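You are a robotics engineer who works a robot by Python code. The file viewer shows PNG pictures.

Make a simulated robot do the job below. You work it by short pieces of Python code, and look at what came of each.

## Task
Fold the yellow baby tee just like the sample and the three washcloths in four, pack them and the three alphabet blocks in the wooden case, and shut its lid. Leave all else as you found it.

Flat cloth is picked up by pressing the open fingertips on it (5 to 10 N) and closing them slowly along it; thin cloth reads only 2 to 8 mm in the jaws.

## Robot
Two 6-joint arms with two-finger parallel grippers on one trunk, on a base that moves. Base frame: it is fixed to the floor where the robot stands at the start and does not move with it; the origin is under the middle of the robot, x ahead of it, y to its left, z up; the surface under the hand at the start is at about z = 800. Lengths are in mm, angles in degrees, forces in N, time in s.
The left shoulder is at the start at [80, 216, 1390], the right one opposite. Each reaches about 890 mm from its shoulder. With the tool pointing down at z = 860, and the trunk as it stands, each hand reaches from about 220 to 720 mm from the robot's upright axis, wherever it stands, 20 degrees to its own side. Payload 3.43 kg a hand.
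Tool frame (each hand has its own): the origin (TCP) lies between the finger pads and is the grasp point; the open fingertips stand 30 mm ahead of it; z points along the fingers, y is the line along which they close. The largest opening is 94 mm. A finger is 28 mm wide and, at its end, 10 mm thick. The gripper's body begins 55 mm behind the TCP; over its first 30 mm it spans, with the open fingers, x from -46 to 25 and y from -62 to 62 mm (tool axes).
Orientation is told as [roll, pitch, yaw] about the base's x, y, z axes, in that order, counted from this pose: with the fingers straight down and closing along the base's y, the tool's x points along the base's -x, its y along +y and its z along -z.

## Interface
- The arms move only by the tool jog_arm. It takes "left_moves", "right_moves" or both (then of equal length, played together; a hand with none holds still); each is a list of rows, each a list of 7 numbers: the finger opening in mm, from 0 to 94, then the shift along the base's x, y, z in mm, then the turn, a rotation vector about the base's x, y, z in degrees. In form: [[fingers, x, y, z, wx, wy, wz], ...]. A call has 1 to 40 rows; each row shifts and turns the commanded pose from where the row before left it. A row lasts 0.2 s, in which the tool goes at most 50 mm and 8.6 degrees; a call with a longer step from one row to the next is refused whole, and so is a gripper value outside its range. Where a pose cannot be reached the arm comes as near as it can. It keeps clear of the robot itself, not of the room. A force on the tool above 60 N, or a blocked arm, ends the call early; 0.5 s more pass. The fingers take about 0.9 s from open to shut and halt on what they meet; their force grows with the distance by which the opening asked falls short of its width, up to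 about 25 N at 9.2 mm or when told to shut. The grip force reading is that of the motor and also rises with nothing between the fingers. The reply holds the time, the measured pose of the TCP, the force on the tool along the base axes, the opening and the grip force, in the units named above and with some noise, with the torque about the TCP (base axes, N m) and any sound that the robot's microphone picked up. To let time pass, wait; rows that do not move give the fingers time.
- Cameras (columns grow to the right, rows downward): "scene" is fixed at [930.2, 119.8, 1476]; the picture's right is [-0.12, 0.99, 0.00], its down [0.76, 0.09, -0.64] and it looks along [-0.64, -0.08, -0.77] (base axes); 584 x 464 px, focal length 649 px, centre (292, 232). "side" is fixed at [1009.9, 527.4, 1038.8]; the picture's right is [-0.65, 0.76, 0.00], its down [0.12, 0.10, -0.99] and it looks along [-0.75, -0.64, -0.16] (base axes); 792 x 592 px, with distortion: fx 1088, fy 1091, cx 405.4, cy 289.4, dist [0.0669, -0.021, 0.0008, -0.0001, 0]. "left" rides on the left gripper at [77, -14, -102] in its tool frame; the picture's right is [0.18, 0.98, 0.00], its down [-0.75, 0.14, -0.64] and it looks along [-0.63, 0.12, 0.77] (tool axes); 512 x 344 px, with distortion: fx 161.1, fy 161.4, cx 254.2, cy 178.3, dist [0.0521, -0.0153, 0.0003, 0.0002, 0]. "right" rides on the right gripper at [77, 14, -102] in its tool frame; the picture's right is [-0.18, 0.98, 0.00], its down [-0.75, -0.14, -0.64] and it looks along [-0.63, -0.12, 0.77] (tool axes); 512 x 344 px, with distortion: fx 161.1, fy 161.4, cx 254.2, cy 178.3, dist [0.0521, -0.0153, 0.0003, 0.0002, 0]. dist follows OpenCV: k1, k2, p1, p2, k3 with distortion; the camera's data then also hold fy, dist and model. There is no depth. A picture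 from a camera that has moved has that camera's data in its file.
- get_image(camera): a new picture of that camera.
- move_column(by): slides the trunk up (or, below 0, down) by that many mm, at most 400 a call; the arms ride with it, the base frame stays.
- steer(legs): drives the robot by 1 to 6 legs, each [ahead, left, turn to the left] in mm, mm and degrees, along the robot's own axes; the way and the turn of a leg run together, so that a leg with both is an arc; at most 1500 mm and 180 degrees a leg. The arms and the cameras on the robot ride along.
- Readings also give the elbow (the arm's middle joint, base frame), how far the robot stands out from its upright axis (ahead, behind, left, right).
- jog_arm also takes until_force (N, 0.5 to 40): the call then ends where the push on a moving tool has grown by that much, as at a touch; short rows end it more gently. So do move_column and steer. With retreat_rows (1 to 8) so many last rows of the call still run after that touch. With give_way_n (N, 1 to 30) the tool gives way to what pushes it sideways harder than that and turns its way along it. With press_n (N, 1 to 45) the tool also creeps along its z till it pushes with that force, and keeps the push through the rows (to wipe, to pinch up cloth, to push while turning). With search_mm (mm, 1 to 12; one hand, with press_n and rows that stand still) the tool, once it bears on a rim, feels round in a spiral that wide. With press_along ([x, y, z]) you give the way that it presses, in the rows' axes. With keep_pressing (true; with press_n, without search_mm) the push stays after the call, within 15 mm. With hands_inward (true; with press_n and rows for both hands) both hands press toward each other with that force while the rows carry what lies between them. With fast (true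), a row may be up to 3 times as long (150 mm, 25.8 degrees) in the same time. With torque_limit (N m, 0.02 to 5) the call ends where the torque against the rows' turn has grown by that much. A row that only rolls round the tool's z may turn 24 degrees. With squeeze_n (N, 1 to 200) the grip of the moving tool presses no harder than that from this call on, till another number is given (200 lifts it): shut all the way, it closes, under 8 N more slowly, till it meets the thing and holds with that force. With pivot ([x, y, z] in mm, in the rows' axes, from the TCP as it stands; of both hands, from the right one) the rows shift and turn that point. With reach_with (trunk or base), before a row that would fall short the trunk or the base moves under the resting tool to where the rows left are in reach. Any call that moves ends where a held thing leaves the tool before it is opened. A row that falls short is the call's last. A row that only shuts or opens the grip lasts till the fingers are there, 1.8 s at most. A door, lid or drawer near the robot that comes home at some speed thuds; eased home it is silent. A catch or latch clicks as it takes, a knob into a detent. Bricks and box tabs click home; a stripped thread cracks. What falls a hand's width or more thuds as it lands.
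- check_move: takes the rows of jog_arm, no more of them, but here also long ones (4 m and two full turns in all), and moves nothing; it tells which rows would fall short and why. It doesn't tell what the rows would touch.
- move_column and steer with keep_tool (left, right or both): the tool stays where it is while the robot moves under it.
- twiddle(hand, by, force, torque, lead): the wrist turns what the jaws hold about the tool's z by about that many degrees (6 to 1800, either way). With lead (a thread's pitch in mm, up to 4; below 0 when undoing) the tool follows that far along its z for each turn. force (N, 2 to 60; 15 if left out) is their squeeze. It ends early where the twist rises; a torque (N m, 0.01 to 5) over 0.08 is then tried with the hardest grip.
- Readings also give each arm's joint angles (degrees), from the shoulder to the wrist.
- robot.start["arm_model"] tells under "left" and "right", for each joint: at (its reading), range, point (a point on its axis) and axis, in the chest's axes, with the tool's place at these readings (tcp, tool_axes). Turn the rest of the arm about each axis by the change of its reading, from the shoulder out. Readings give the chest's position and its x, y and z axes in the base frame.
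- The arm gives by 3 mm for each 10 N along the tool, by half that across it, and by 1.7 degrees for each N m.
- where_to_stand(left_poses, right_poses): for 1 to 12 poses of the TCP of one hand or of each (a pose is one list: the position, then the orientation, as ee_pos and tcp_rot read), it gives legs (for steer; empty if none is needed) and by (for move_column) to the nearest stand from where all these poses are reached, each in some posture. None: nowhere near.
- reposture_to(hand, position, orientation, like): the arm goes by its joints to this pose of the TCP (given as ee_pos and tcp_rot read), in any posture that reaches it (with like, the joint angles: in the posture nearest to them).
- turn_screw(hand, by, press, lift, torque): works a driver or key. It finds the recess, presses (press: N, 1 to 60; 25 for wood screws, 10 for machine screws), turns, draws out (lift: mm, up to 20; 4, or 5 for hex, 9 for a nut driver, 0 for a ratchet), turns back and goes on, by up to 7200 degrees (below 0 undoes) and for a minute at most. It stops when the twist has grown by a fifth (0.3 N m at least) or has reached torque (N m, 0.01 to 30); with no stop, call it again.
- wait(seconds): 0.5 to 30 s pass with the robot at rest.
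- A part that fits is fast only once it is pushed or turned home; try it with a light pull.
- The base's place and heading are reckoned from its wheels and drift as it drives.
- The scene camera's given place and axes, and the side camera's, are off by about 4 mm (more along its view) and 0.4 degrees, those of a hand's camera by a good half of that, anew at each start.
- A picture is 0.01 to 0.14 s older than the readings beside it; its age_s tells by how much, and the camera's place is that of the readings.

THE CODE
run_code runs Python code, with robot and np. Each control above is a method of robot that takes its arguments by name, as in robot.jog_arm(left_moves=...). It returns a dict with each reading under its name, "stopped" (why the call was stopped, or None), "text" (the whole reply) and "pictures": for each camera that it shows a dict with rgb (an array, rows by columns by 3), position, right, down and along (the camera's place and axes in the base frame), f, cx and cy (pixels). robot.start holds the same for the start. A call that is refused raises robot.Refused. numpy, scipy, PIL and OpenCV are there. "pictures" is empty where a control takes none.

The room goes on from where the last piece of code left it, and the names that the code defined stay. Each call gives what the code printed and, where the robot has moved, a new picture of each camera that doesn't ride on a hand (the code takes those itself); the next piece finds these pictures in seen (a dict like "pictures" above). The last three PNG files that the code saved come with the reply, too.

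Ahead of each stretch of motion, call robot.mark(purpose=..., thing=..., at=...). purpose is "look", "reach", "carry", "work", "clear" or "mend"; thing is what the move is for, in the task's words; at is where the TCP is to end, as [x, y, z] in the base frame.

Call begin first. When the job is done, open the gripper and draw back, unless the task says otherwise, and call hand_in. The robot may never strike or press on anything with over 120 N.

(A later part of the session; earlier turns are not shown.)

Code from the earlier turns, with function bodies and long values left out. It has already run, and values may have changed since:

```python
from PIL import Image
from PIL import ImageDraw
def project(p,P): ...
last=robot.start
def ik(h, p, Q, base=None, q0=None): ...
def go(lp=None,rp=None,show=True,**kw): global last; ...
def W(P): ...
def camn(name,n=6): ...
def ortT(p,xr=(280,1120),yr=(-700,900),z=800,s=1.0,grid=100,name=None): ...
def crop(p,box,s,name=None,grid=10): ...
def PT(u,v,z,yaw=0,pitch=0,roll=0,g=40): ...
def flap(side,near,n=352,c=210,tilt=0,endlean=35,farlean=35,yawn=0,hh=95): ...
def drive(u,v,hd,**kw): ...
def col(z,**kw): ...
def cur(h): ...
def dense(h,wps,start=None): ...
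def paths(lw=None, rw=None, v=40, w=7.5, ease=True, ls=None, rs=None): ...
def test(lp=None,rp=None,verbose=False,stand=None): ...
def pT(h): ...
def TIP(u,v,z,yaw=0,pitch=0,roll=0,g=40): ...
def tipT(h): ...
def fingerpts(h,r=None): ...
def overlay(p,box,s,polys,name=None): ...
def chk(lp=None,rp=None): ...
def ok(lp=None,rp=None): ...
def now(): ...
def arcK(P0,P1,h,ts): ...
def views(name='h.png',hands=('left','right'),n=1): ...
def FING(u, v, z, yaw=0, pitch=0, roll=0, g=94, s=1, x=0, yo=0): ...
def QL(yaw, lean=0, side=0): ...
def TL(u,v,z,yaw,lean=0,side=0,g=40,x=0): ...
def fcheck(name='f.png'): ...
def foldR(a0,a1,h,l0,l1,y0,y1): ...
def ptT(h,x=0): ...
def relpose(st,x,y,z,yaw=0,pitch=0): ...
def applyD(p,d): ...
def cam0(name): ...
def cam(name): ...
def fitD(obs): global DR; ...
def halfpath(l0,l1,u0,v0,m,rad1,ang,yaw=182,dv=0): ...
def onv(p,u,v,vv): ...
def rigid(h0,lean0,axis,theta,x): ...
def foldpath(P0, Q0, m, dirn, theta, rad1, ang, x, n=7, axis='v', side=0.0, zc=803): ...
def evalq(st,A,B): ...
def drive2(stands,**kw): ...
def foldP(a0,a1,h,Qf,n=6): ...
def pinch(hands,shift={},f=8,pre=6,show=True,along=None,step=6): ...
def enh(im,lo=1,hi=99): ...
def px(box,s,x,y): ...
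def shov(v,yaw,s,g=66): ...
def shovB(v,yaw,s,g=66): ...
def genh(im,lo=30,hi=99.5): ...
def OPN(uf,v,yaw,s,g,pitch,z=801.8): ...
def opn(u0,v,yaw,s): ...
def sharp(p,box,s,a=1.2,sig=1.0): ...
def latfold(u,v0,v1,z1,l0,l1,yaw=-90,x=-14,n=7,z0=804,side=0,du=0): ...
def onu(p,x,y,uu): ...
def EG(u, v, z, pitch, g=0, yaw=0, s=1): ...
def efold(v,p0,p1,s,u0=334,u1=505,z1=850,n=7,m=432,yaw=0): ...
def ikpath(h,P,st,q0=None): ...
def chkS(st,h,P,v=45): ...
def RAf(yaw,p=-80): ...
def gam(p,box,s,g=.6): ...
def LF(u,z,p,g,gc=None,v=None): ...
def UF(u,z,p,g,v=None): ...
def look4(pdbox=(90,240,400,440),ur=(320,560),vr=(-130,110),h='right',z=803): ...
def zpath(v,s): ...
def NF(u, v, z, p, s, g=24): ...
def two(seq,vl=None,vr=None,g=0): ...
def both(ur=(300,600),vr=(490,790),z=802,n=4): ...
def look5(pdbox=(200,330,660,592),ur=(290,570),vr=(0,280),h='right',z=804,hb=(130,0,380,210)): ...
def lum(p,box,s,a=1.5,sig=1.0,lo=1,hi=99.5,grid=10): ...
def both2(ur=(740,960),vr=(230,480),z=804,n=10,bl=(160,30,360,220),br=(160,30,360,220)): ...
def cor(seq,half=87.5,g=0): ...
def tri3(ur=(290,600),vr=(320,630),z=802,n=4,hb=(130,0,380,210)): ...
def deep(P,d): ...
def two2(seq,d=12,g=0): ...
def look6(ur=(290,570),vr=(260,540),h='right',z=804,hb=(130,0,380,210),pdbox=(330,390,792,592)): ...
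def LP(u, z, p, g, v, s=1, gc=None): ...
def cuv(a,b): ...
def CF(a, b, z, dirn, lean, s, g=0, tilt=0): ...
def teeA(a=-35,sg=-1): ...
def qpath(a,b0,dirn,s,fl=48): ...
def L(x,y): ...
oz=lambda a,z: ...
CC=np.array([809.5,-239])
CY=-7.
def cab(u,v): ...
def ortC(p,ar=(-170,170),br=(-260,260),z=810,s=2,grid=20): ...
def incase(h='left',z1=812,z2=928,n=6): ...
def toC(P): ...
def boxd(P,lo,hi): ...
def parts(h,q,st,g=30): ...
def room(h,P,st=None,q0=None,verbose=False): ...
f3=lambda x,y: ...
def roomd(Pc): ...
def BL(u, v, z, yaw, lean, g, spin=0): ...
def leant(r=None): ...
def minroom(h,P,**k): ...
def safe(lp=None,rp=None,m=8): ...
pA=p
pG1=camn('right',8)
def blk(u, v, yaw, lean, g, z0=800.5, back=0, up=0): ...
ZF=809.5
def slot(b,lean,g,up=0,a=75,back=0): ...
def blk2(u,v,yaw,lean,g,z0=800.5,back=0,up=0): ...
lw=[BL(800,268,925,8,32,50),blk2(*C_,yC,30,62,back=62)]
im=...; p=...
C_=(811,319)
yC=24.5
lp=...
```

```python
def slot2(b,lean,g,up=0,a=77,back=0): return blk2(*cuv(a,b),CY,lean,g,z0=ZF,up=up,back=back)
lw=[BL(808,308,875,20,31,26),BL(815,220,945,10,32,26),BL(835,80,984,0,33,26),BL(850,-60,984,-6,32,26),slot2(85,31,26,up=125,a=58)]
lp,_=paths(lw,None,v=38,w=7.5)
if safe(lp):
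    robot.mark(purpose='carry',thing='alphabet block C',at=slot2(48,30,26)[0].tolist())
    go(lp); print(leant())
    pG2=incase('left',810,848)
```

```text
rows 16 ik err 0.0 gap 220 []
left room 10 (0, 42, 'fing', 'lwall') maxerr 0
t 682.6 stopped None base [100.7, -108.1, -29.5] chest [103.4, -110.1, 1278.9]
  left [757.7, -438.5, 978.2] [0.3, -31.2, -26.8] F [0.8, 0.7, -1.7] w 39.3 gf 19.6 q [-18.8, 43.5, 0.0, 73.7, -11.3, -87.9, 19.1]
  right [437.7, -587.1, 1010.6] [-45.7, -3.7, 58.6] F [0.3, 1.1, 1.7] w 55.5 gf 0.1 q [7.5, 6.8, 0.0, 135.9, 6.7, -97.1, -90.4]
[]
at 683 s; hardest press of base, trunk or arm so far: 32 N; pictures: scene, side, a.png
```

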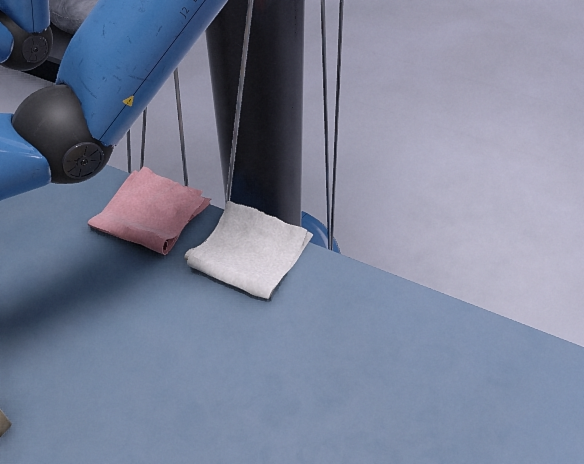

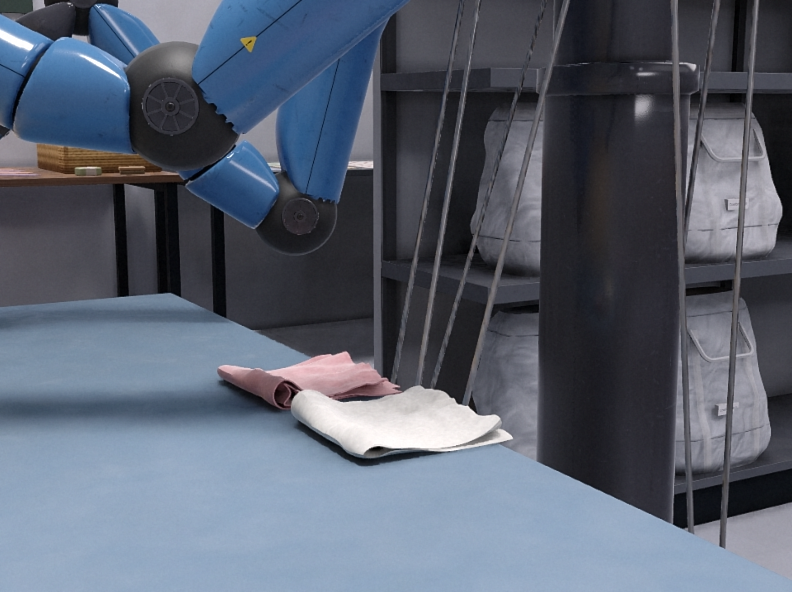

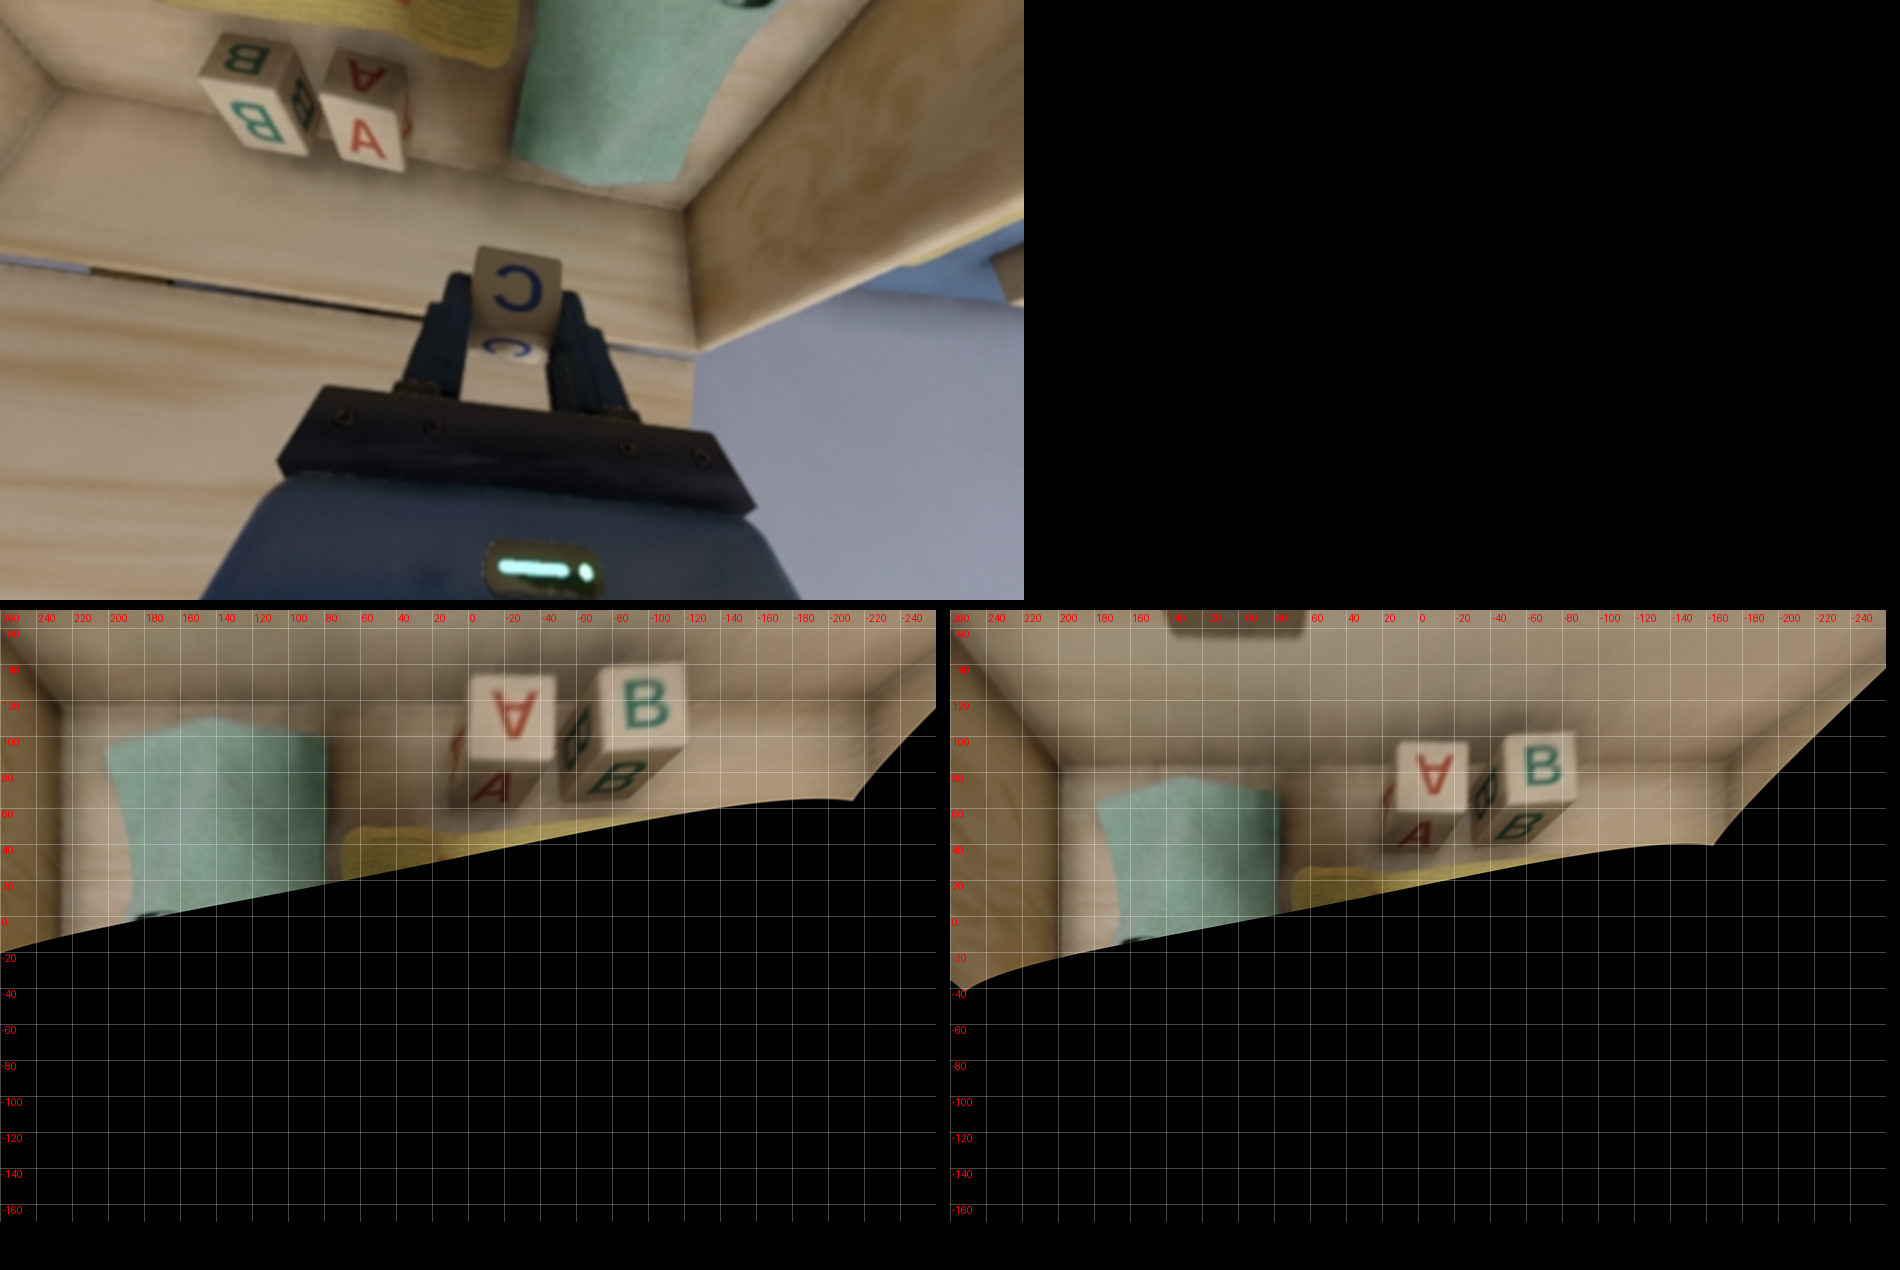

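```python
lp,_=paths([slot2(54,30,26,up=72,a=72),slot2(48,30,26,up=28),slot2(48,30,26,up=8)],None,v=28,w=6)
lp+=[slot2(48,30,26,up=2),slot2(48,30,26,up=-0.7),slot2(48,30,26,up=-0.7)]
if safe(lp):
    go(lp); print(leant())
    if last['left_grip_width']>36:
        robot.mark(purpose='clear',thing='alphabet block C',at=BL(*cuv(-30,120),975,CY,32,50)[0].tolist())
        go([slot2(48,30,46,up=-0.7)],None,show=False)
        lp,_=paths([slot2(48,30,46,back=24,up=22),slot2(55,31,46,back=45,up=85),BL(*cuv(-5,85),972,CY,31,50,-20),BL(*cuv(-45,125),980,CY,32,52,-45)],None,v=36,w=7.5)
        if safe(lp):
            go(lp); print(leant())
            pG3=incase('left',810,848)
```

```text
rows 9 ik err 0.0 gap 196 []
left room 4 (0, 22, 'fing', 'back') maxerr 0
t 684.6 stopped None base [100.7, -108.1, -29.5] chest [103.2, -110.4, 1278.9]
  left [759.9, -480.7, 853.2] [0.0, -30.2, -26.5] F [0.3, -0.1, 1.6] w 39.3 gf 19.5 q [-21.1, 47.9, 0.0, 42.8, -13.3, -63.4, 27.2]
  right [437.6, -587.3, 1010.6] [-45.7, -3.8, 58.6] F [0.3, 1.0, 1.7] w 55.5 gf 0.0 q [7.5, 6.8, 0.0, 135.9, 6.7, -97.1, -90.4]
[]
rows 11 ik err 0.0 gap 189 []
left room 1 (0, 27, 'cam', 'front') maxerr 0
t 688.1 stopped None base [100.7, -108.1, -29.5] chest [103.3, -110.3, 1278.9]
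  left [684.5, -357.0, 1005.5] [23.9, -22.0, -76.3] F [1.0, -0.3, 1.5] w 50.4 gf 0.0 q [-18.8, 29.7, 0.0, 105.0, -11.7, -104.2, -29.3]
  right [437.6, -587.2, 1010.6] [-45.7, -3.8, 58.6] F [0.4, 1.1, 0.7] w 55.5 gf 0.1 q [7.5, 6.8, 0.0, 135.9, 6.7, -97.1, -90.4]
[]
at 688 s; hardest press of base, trunk or arm so far: 32 N; pictures: scene, side, a.png
```

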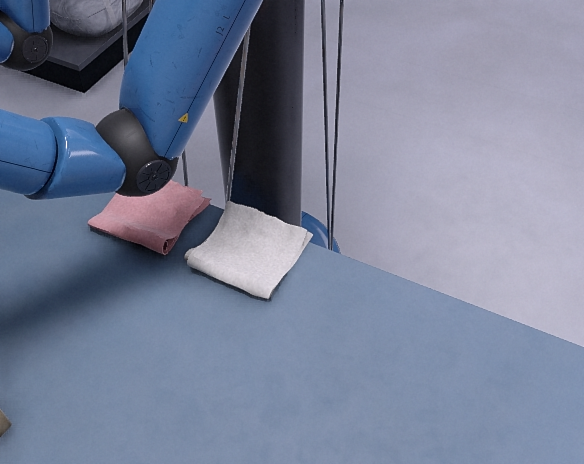

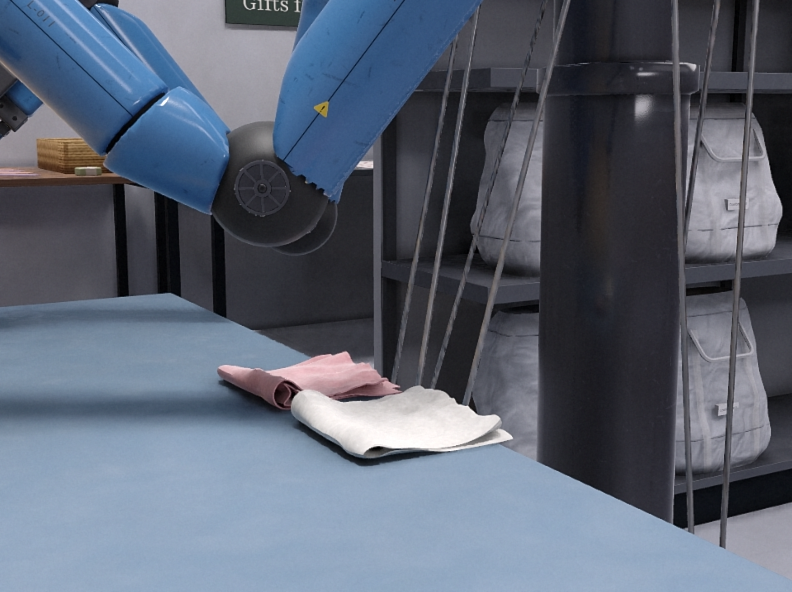

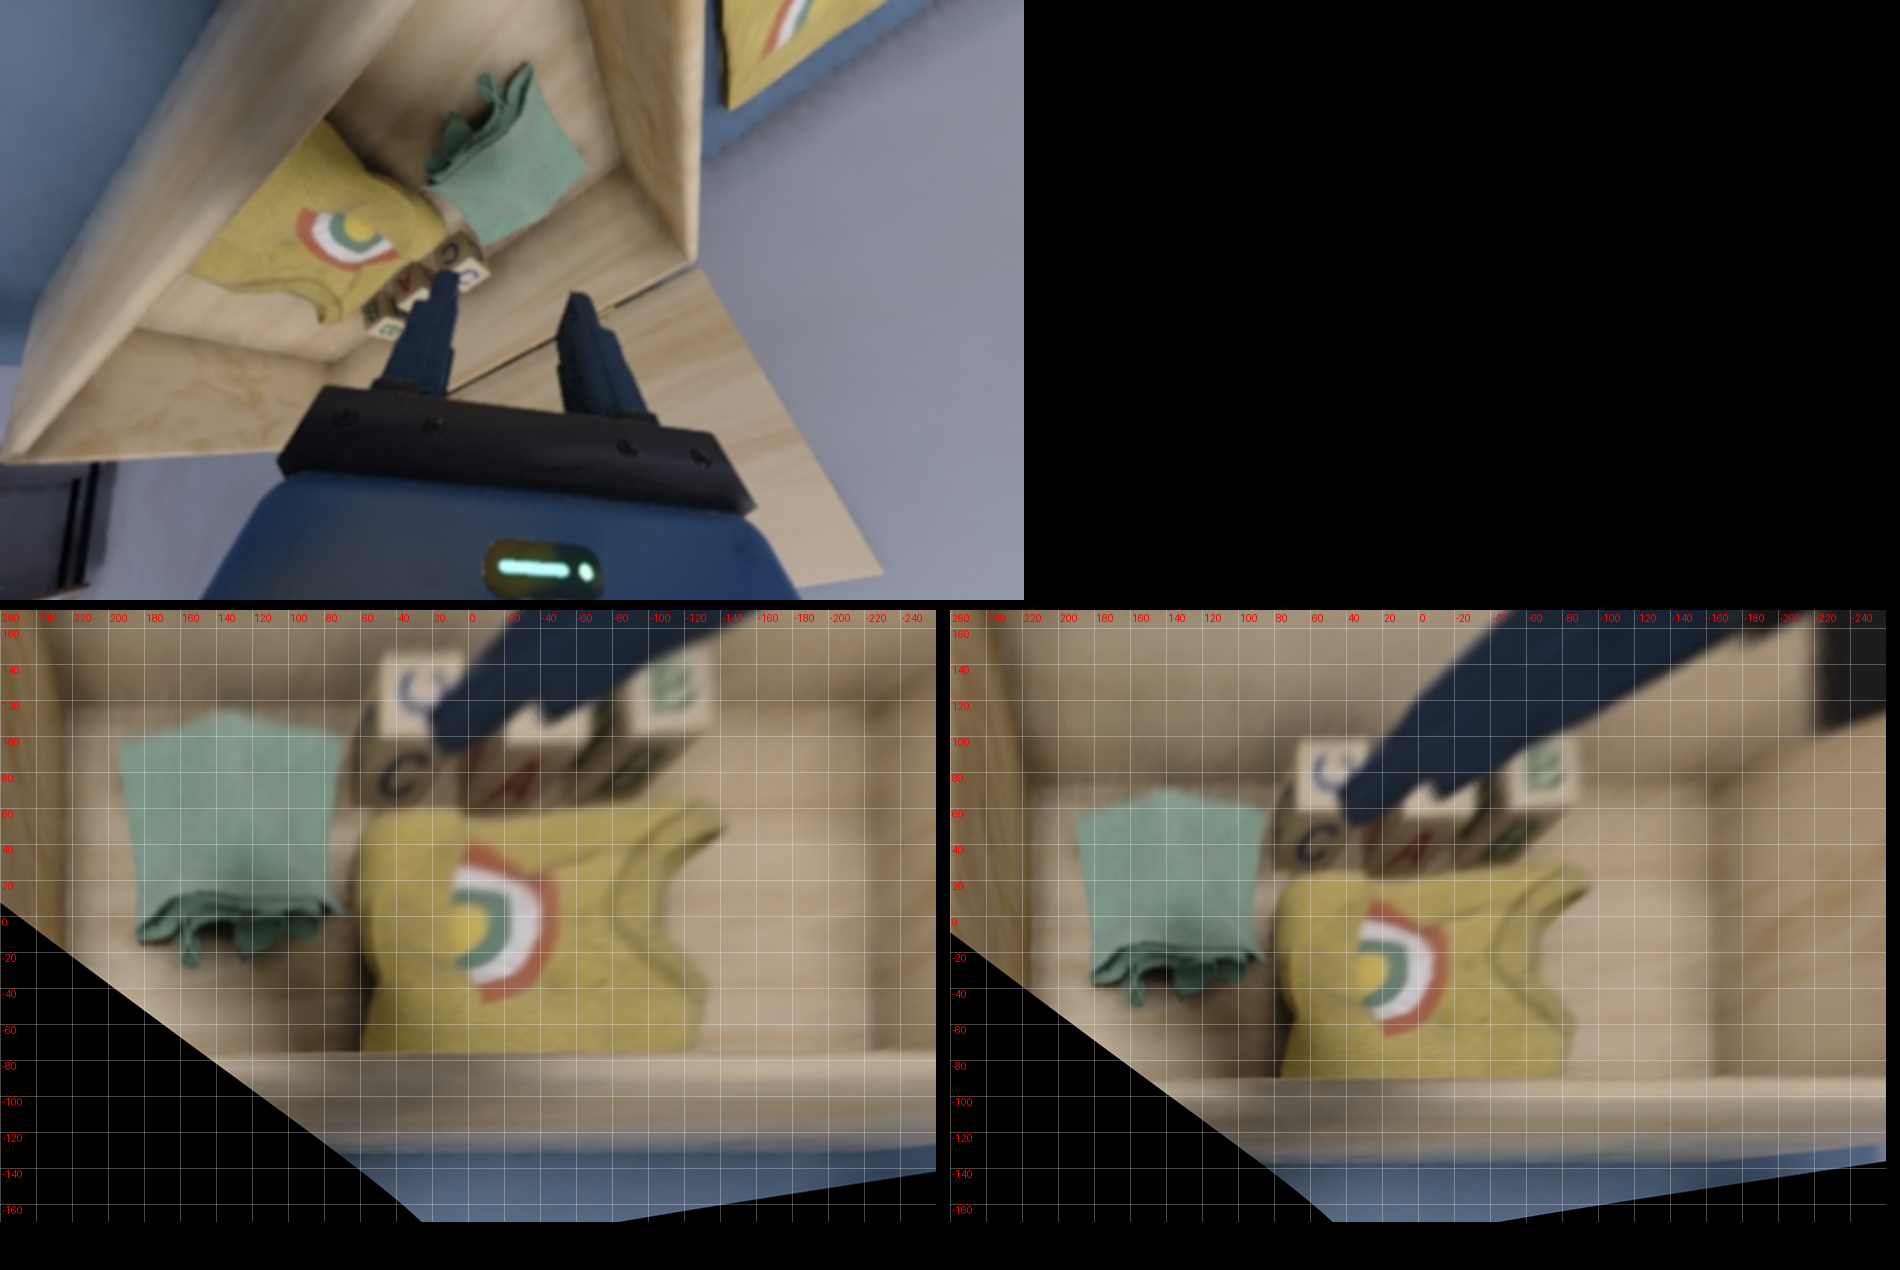

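```python
pG3=camn('left',10)
im=Image.new('RGB',(1900,1700))
im.paste(crop(pG3,(200,20,305,130),9,None,0),(0,0))
im.paste(crop(pG1,(205,40,310,150),9,None,0),(950,0))
for i,z in enumerate((815,830)):
    im.paste(ortC(pG3,(-50,120),(50,220),z,2.7),(950*i,1000)); im.paste(ortC(pG1,(-50,120),(50,220),z,2.7),(950*i+470,1000))
im.crop((0,0,1900,1470)).save('a.png')
print(toC(pG3['position']),toC(pG1['position']))
```

```text
[[-169.0720333   168.80388539 1058.5       ]] [[-118.84412259   55.73591032 1082.        ]]
at 688 s; hardest press of base, trunk or arm so far: 32 N; pictures: a.png
```

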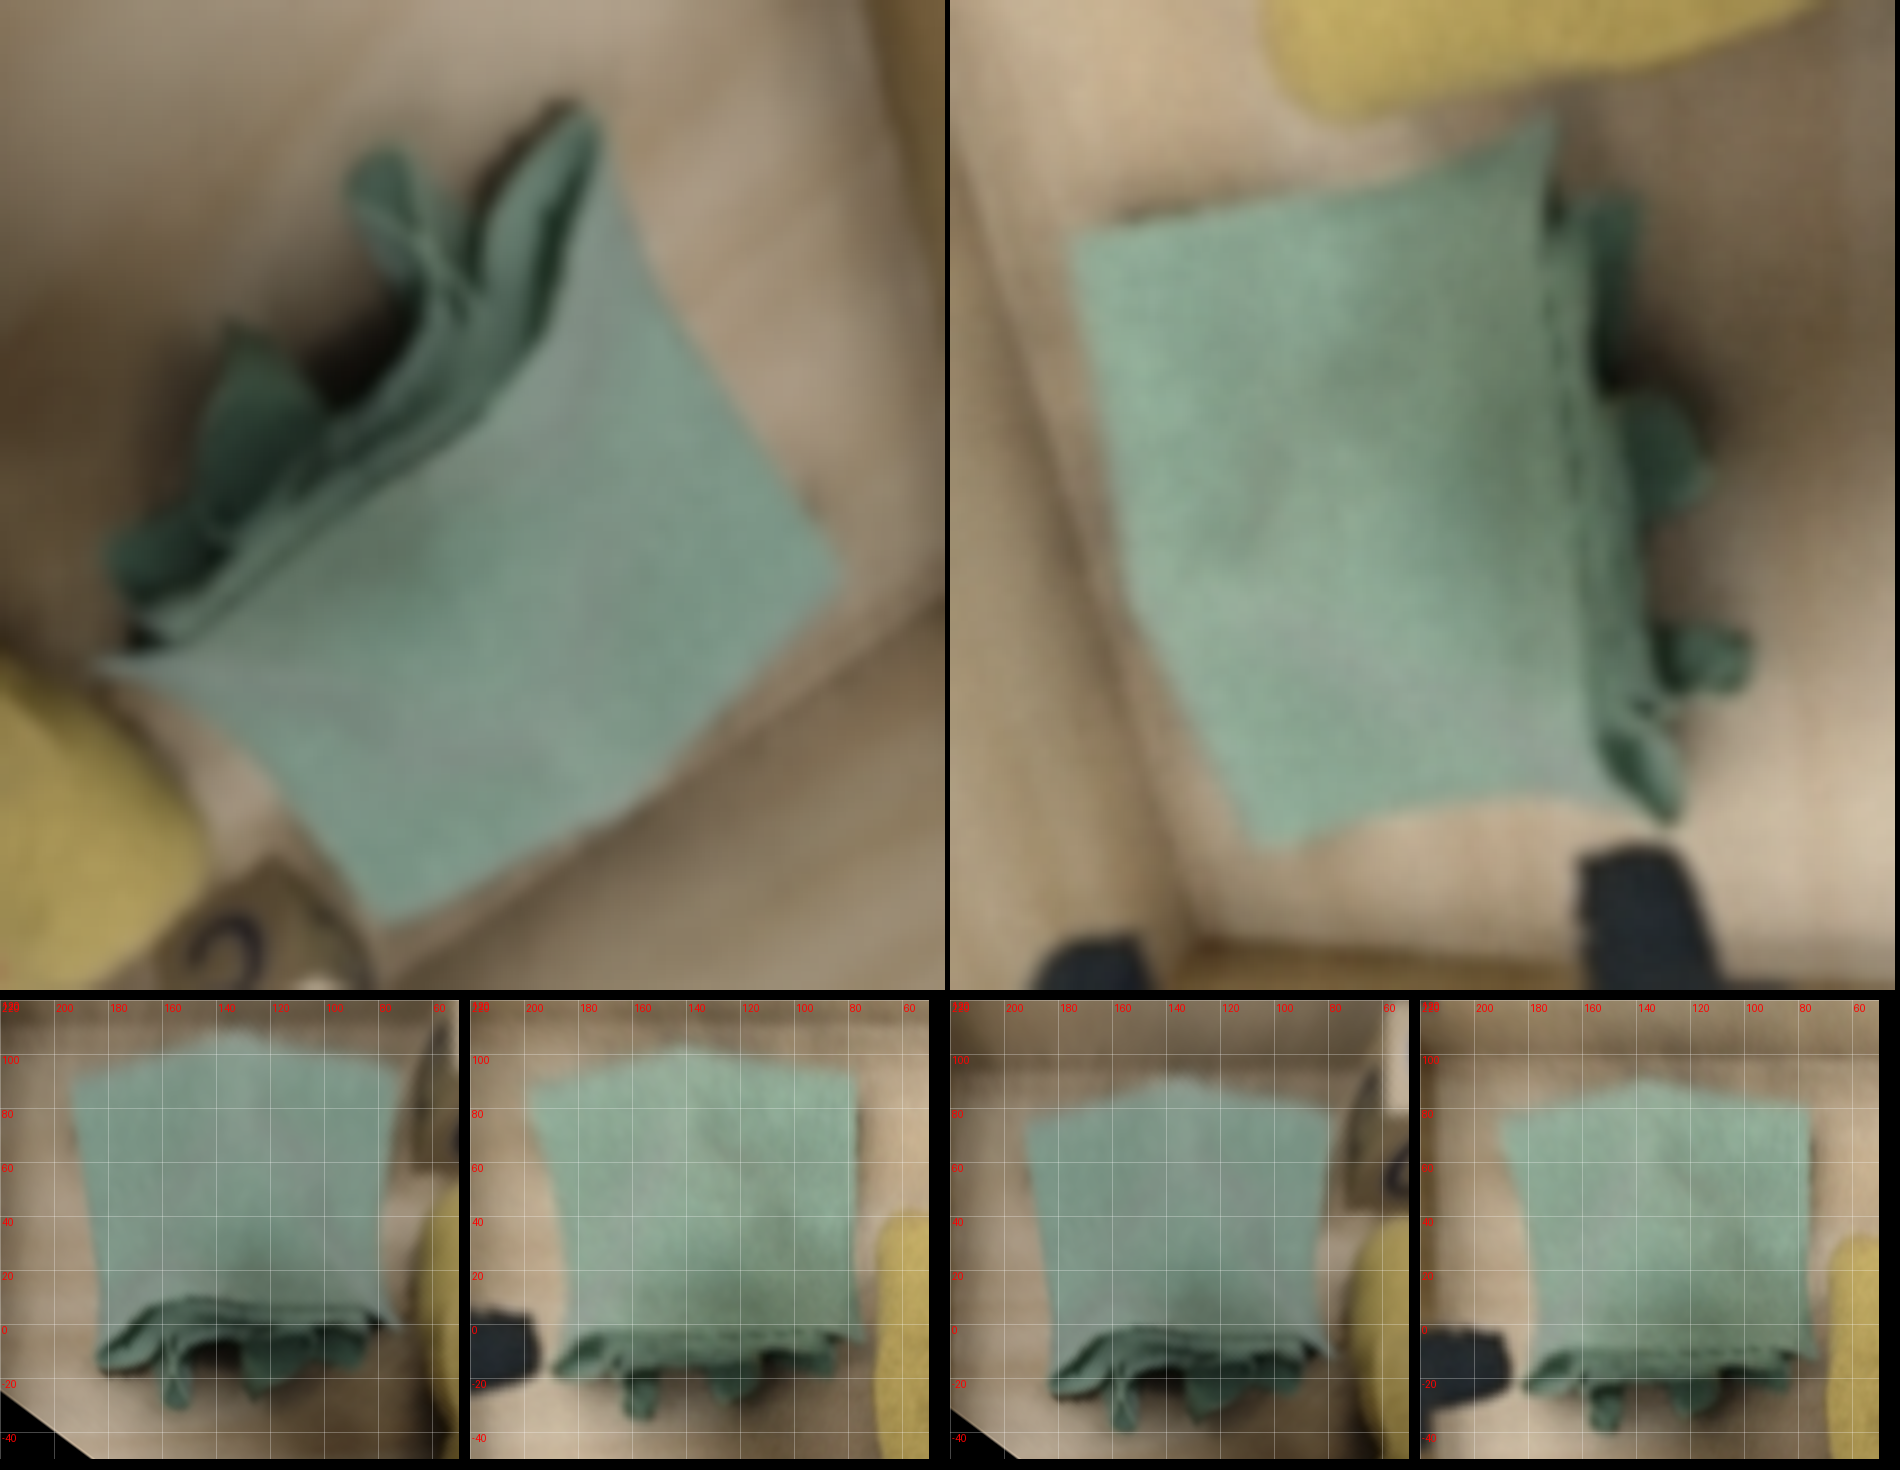

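```python
def VP(a,b,z,lean=0,g=8,spin=0): return BL(*cuv(a,b),z,CY,lean,g,spin)
bg=133
lw=[VP(5,130,935,18,30,-20),VP(28,bg,880,5,12,-4),VP(26,bg,852,1,8),VP(10,bg,833,0,8),VP(-1,bg,822,0,8)]
lp,_=paths(lw,None,v=22,w=6)
print(room('left',lp+[VP(-1,bg,812,0,84)]))
print(ok(lp+[VP(-1,bg,812,0,84)]))
```

```text
[(0, 60, 'fing', 'front'), (0, 69, 'fing', 'front'), (0, 65, 'fing', 'lwall'), (0, 62, 'fing', 'lwall'), (0, 61, 'fing', 'lwall'), (0, 62, 'fing', 'lwall'), (0, 61, 'fing', 'lwall'), (0, 52, 'body', 'lwall'), (0, 39, 'body', 'lwall'), (0, 27, 'body', 'lwall'), (0, 25, 'body', 'lwall'), (0, 25, 'body', 'lwall'), (0, 23, 'cam', 'front'), (0, 18, 'cam', 'front')]
rows 14 ik err 0.0 gap 216 []
True
at 688 s; hardest press of base, trunk or arm so far: 32 N; pictures: scene, side
```

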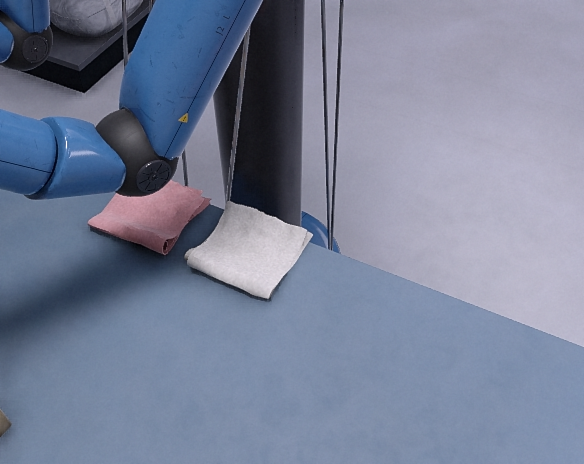

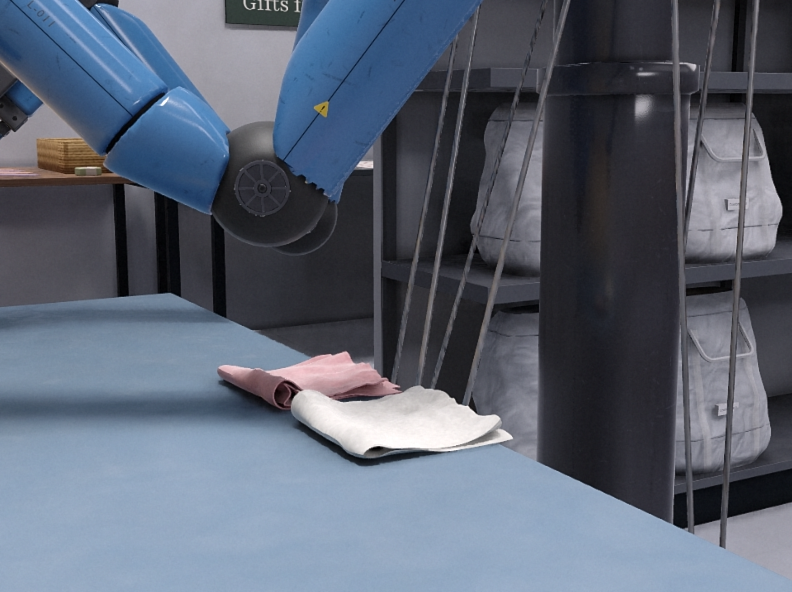

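```python
lp,_=paths(lw[:2]+[VP(27,bg,858,1,8)],None,v=28,w=7)
robot.mark(purpose='mend',thing='green washcloth',at=VP(-1,bg,815)[0].tolist())
go(lp); print(leant())
pG4=camn('left',8)
im=Image.new('RGB',(1900,1400))
im.paste(crop(pG4,(170,20,350,170),6,None,0),(0,0))
for i,z in enumerate((815,830,845,860)):
    im.paste(ortC(pG4,(-50,120),(50,220),z,2.7),(470*i,920))
im.save('a.png'); print(toC(pG4['position']))
```

```text
t 690.5 stopped None base [100.7, -108.1, -29.5] chest [103.2, -110.1, 1278.9]
  left [766.5, -388.8, 888.4] [0.1, -1.2, -26.3] F [0.0, -0.5, 0.9] w 8.4 gf 0.1 q [-11.8, 57.3, 0.0, 35.6, -0.4, -91.8, 15.0]
  right [437.5, -587.1, 1010.7] [-45.8, -3.8, 58.6] F [1.1, 1.2, 0.8] w 55.5 gf 0.0 q [7.5, 6.8, 0.0, 135.9, 6.7, -97.1, -90.4]
[]
[[-51.467943   117.82214409 989.6       ]]
at 690 s; hardest press of base, trunk or arm so far: 32 N; pictures: scene, side, a.png
```

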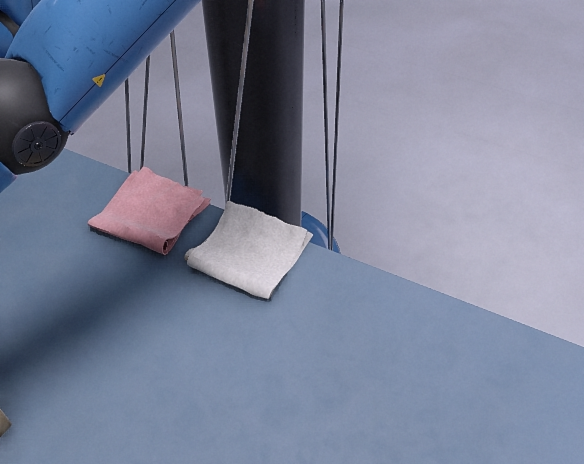

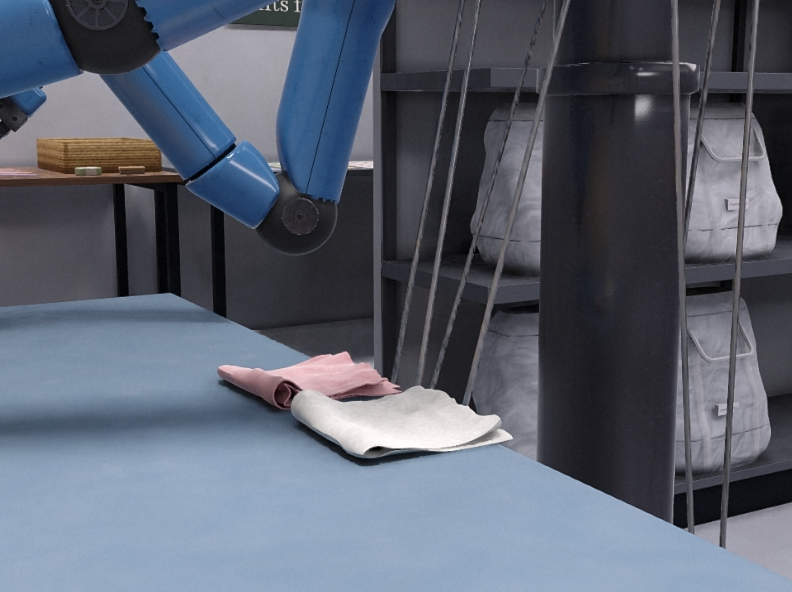

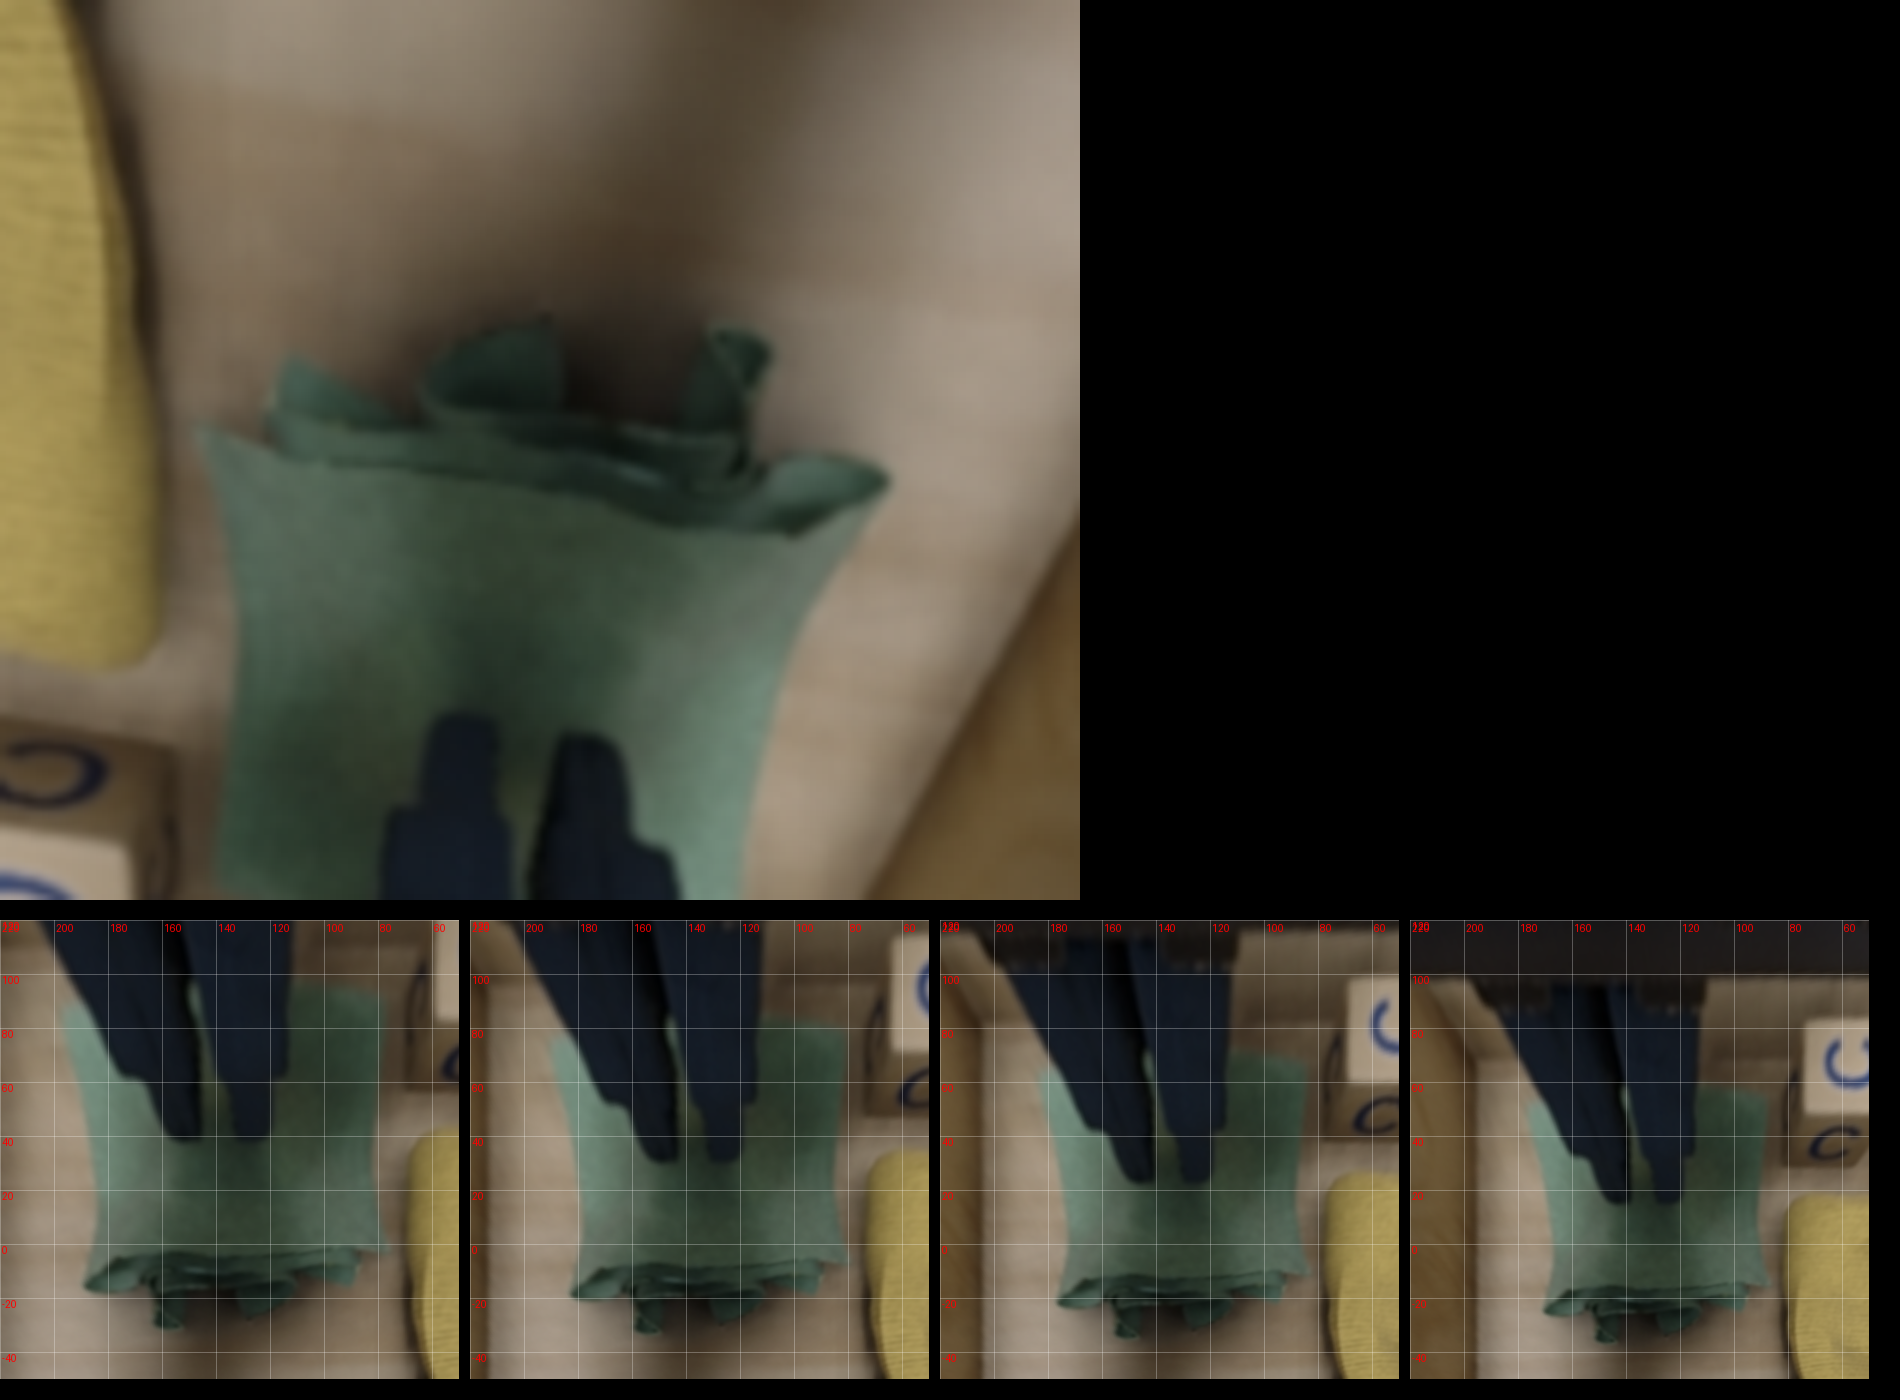

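```python
def NFC(a,b,z,lean,g,s=1):
    # (a,b,z): inner tip edge of the near finger; closing axis along a
    L=np.radians(lean); return CF(a+g/2*np.cos(L),b,z+g/2*np.sin(L),0,lean,s,g)
bg=136
appr=[BL(*cuv(38,134),862,CY,10,10,35),BL(*cuv(56,135),852,CY,22,14,72),NFC(62,bg,832,28,16),NFC(62,bg,822,28,16)]
lpA,_=paths(appr,None,v=20,w=8)
print(room('left',lpA)); ok(lpA)
for ae in(0,-10,-18):
    drag=[NFC(62+(ae-62)*t,bg,818,l,g) for t,l,g in[(.06,28,16),(.16,28,20),(.28,27,32),(.4,25,42),(.52,22,44),(.64,17,44),(.75,11,44),(.85,5,44),(.93,0,44),(1,-4,44)]]
    print(ae); room('left',drag+[NFC(ae,bg,815,-4,0),NFC(ae-30,bg,950,5,0)],q0=ik('left',*lpA[-1][:2],None,[-12,50,0,50,0,-80,100])[0],verbose=True)
```

```text
[(0, 24, 'body', 'lwall'), (0, 20, 'body', 'lwall'), (0, 17, 'body', 'lwall'), (0, 16, 'body', 'lwall'), (0, 14, 'body', 'lwall'), (0, 12, 'body', 'lwall'), (0, 10, 'body', 'lwall'), (0, 11, 'body', 'lwall'), (0, 15, 'body', 'lwall'), (0, 20, 'body', 'lwall'), (0, 25, 'body', 'lwall'), (0, 26, 'body', 'back'), (0, 25, 'fing', 'back'), (0, 25, 'fing', 'back')]
rows 14 ik err 0.0 gap 244 []
0
[-13  39  59  -8 -71 107] (0, 29, 'fing', 'back')
[-13  38  60  -8 -72 107] (0, 31, 'fing', 'back')
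[-13  39  60  -8 -73 107] (0, 28, 'fing', 'back')
[-13  40  60  -7 -75 106] (0, 26, 'fing', 'back')
[-13  41  58  -6 -78 106] (0, 30, 'fing', 'back')
[-13  44  54  -5 -81 106] (0, 32, 'body', 'back')
[-12  48  46  -3 -84 105] (0, 28, 'body', 'back')
[-12  54  35  -1 -84 105] (0, 24, 'body', 'back')
[-11  65  12   0 -77 104] (1, 23, 'body', 'back')
[-11  65  12   1 -80 104] (11, 28, 'body', 'back')
[-12  69   2   1 -75 104] (3, 37, 'body', 'back')
[-13  80   2  -1 -87 107] (82, 44, 'body', 'lid')
-10
[-13  39  59  -8 -71 107] (0, 29, 'fing', 'back')
[-13  38  61  -8 -72 107] (0, 33, 'fing', 'back')
[-13  38  61  -8 -74 107] (0, 31, 'fing', 'back')
[-13  39  61  -7 -76 106] (0, 30, 'fing', 'back')
[-13  40  60  -6 -79 106] (0, 35, 'fing', 'back')
[-13  42  57  -5 -83 106] (0, 38, 'body', 'lwall')
[-12  46  50  -3 -86 105] (0, 36, 'body', 'back')
[-12  51  41  -1 -87 105] (0, 33, 'body', 'back')
[-12  57  29   0 -86 105] (0, 31, 'body', 'back')
[-11  65  12   1 -81 104] (3, 31, 'body', 'back')
[-12  69   2   1 -76 105] (11, 40, 'wrist', 'lwall')
[-14  80   2  -1 -88 107] (90, 47, 'body', 'lid')
-18
[-13  39  59  -8 -71 107] (0, 30, 'fing', 'back')
[-13  38  61  -8 -72 107] (0, 34, 'fing', 'back')
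[-13  38  62  -8 -74 107] (0, 33, 'fing', 'back')
[-13  38  62  -7 -77 107] (0, 33, 'fing', 'back')
[-13  39  62  -6 -80 106] (0, 38, 'body', 'lwall')
[-13  41  59  -5 -84 106] (0, 38, 'body', 'lwall')
[-13  45  53  -3 -87 105] (0, 38, 'body', 'lwall')
[-12  49  45  -1 -89 105] (0, 38, 'body', 'lwall')
[-12  54  36   0 -89 105] (0, 38, 'body', 'lwall')
[-12  59  24   1 -87 104] (0, 36, 'body', 'back')
[-12  50  42   1 -96 105] (0, 38, 'body', 'lwall')
[ -14   42   79   -2 -115  106] (20, 74, 'fing', 'lwall')
at 690 s; hardest press of base, trunk or arm so far: 32 N; pictures: scene, side
```

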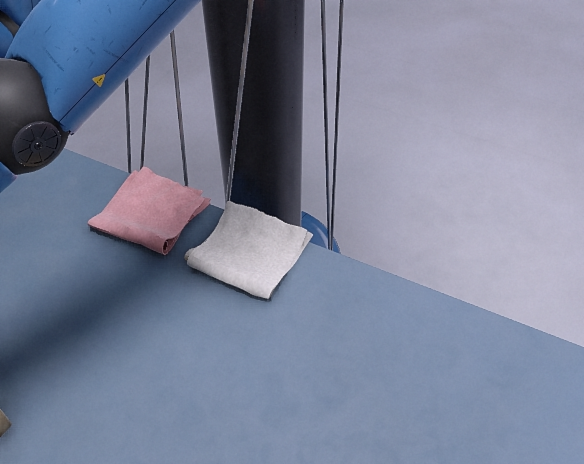

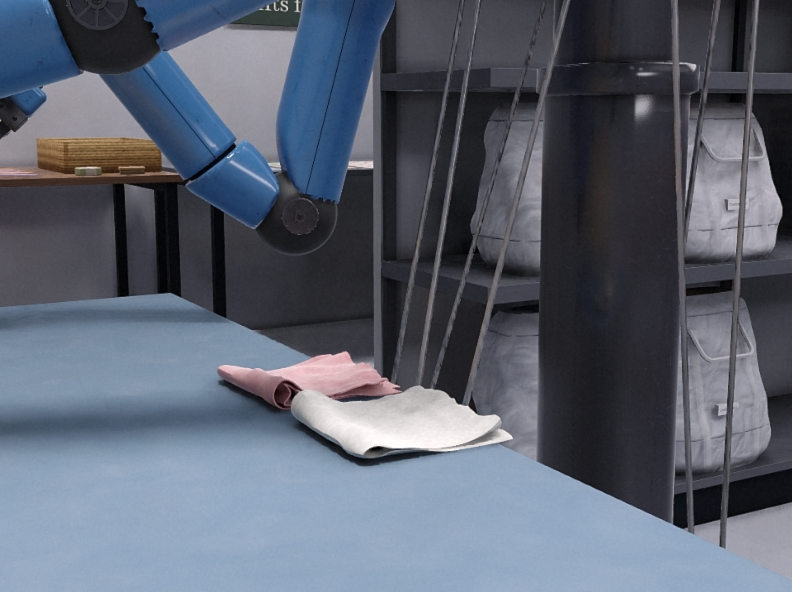

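```python
lp,_=paths(appr[:3],None,v=20,w=8)
robot.mark(purpose='mend',thing='green washcloth',at=appr[-1][0].tolist())
go(lp); print(leant())
def sideC(p,b,ar=(-130,130),zr=(795,960),s=5):
    # picture of the vertical plane at b (case axes): a to the right, z up
    A,Z=np.meshgrid(np.arange(ar[0],ar[1],1/s),np.arange(zr[1],zr[0],-1/s))
    c,sn=np.cos(np.radians(CY)),np.sin(np.radians(CY))
    P=W(np.c_[(CC[0]+c*A-sn*b).ravel(),(CC[1]+sn*A+c*b).ravel(),Z.ravel()])
    uv=np.nan_to_num(project(p,P),nan=-9).reshape(A.shape+(2,)).astype(np.float32)
    import cv2
    im=Image.fromarray(cv2.remap(np.asarray(p['rgb']).astype(np.uint8),uv[...,0],uv[...,1],cv2.INTER_CUBIC)); d=ImageDraw.Draw(im,'RGBA')
    for a in range(int(np.ceil(ar[0]/20))*20,ar[1],20): d.line([((a-ar[0])*s,0),((a-ar[0])*s,im.size[1])],fill=(255,255,255,70)); d.text(((a-ar[0])*s+2,0),str(a),fill=(255,0,0))
    for z in range(int(np.ceil(zr[0]/20))*20,zr[1],20): d.line([(0,(zr[1]-z)*s),(im.size[0],(zr[1]-z)*s)],fill=(255,255,255,70)); d.text((0,(zr[1]-z)*s),str(z),fill=(255,0,0))
    return im
p=camn('left',8); pG5=p
im=Image.new('RGB',(1900,1300)); im.paste(crop(p,(150,30,370,200),5,None,0),(0,0))
for i,z in enumerate((812,820,830)): im.paste(ortC(p,(-40,120),(50,220),z,2.7),(470*i,860))
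im.save('a.png'); print(toC(p['position']))
```

```text
t 693.4 stopped None base [100.7, -108.1, -29.5] chest [103.4, -110.4, 1278.9]
  left [793.2, -398.5, 861.7] [-27.9, 0.3, 63.7] F [1.1, 1.6, 0.3] w 15.3 gf 0.1 q [-13.0, 40.2, 0.0, 59.5, -7.6, -72.8, 106.8]
  right [437.7, -587.3, 1010.6] [-45.7, -3.8, 58.6] F [1.2, 1.2, 0.9] w 55.5 gf 0.1 q [7.5, 6.8, 0.0, 135.9, 6.7, -97.1, -90.4]
[]
[[ 20.64637922  59.69190643 960.        ]]
at 693 s; hardest press of base, trunk or arm so far: 32 N; pictures: scene, side, a.png
```

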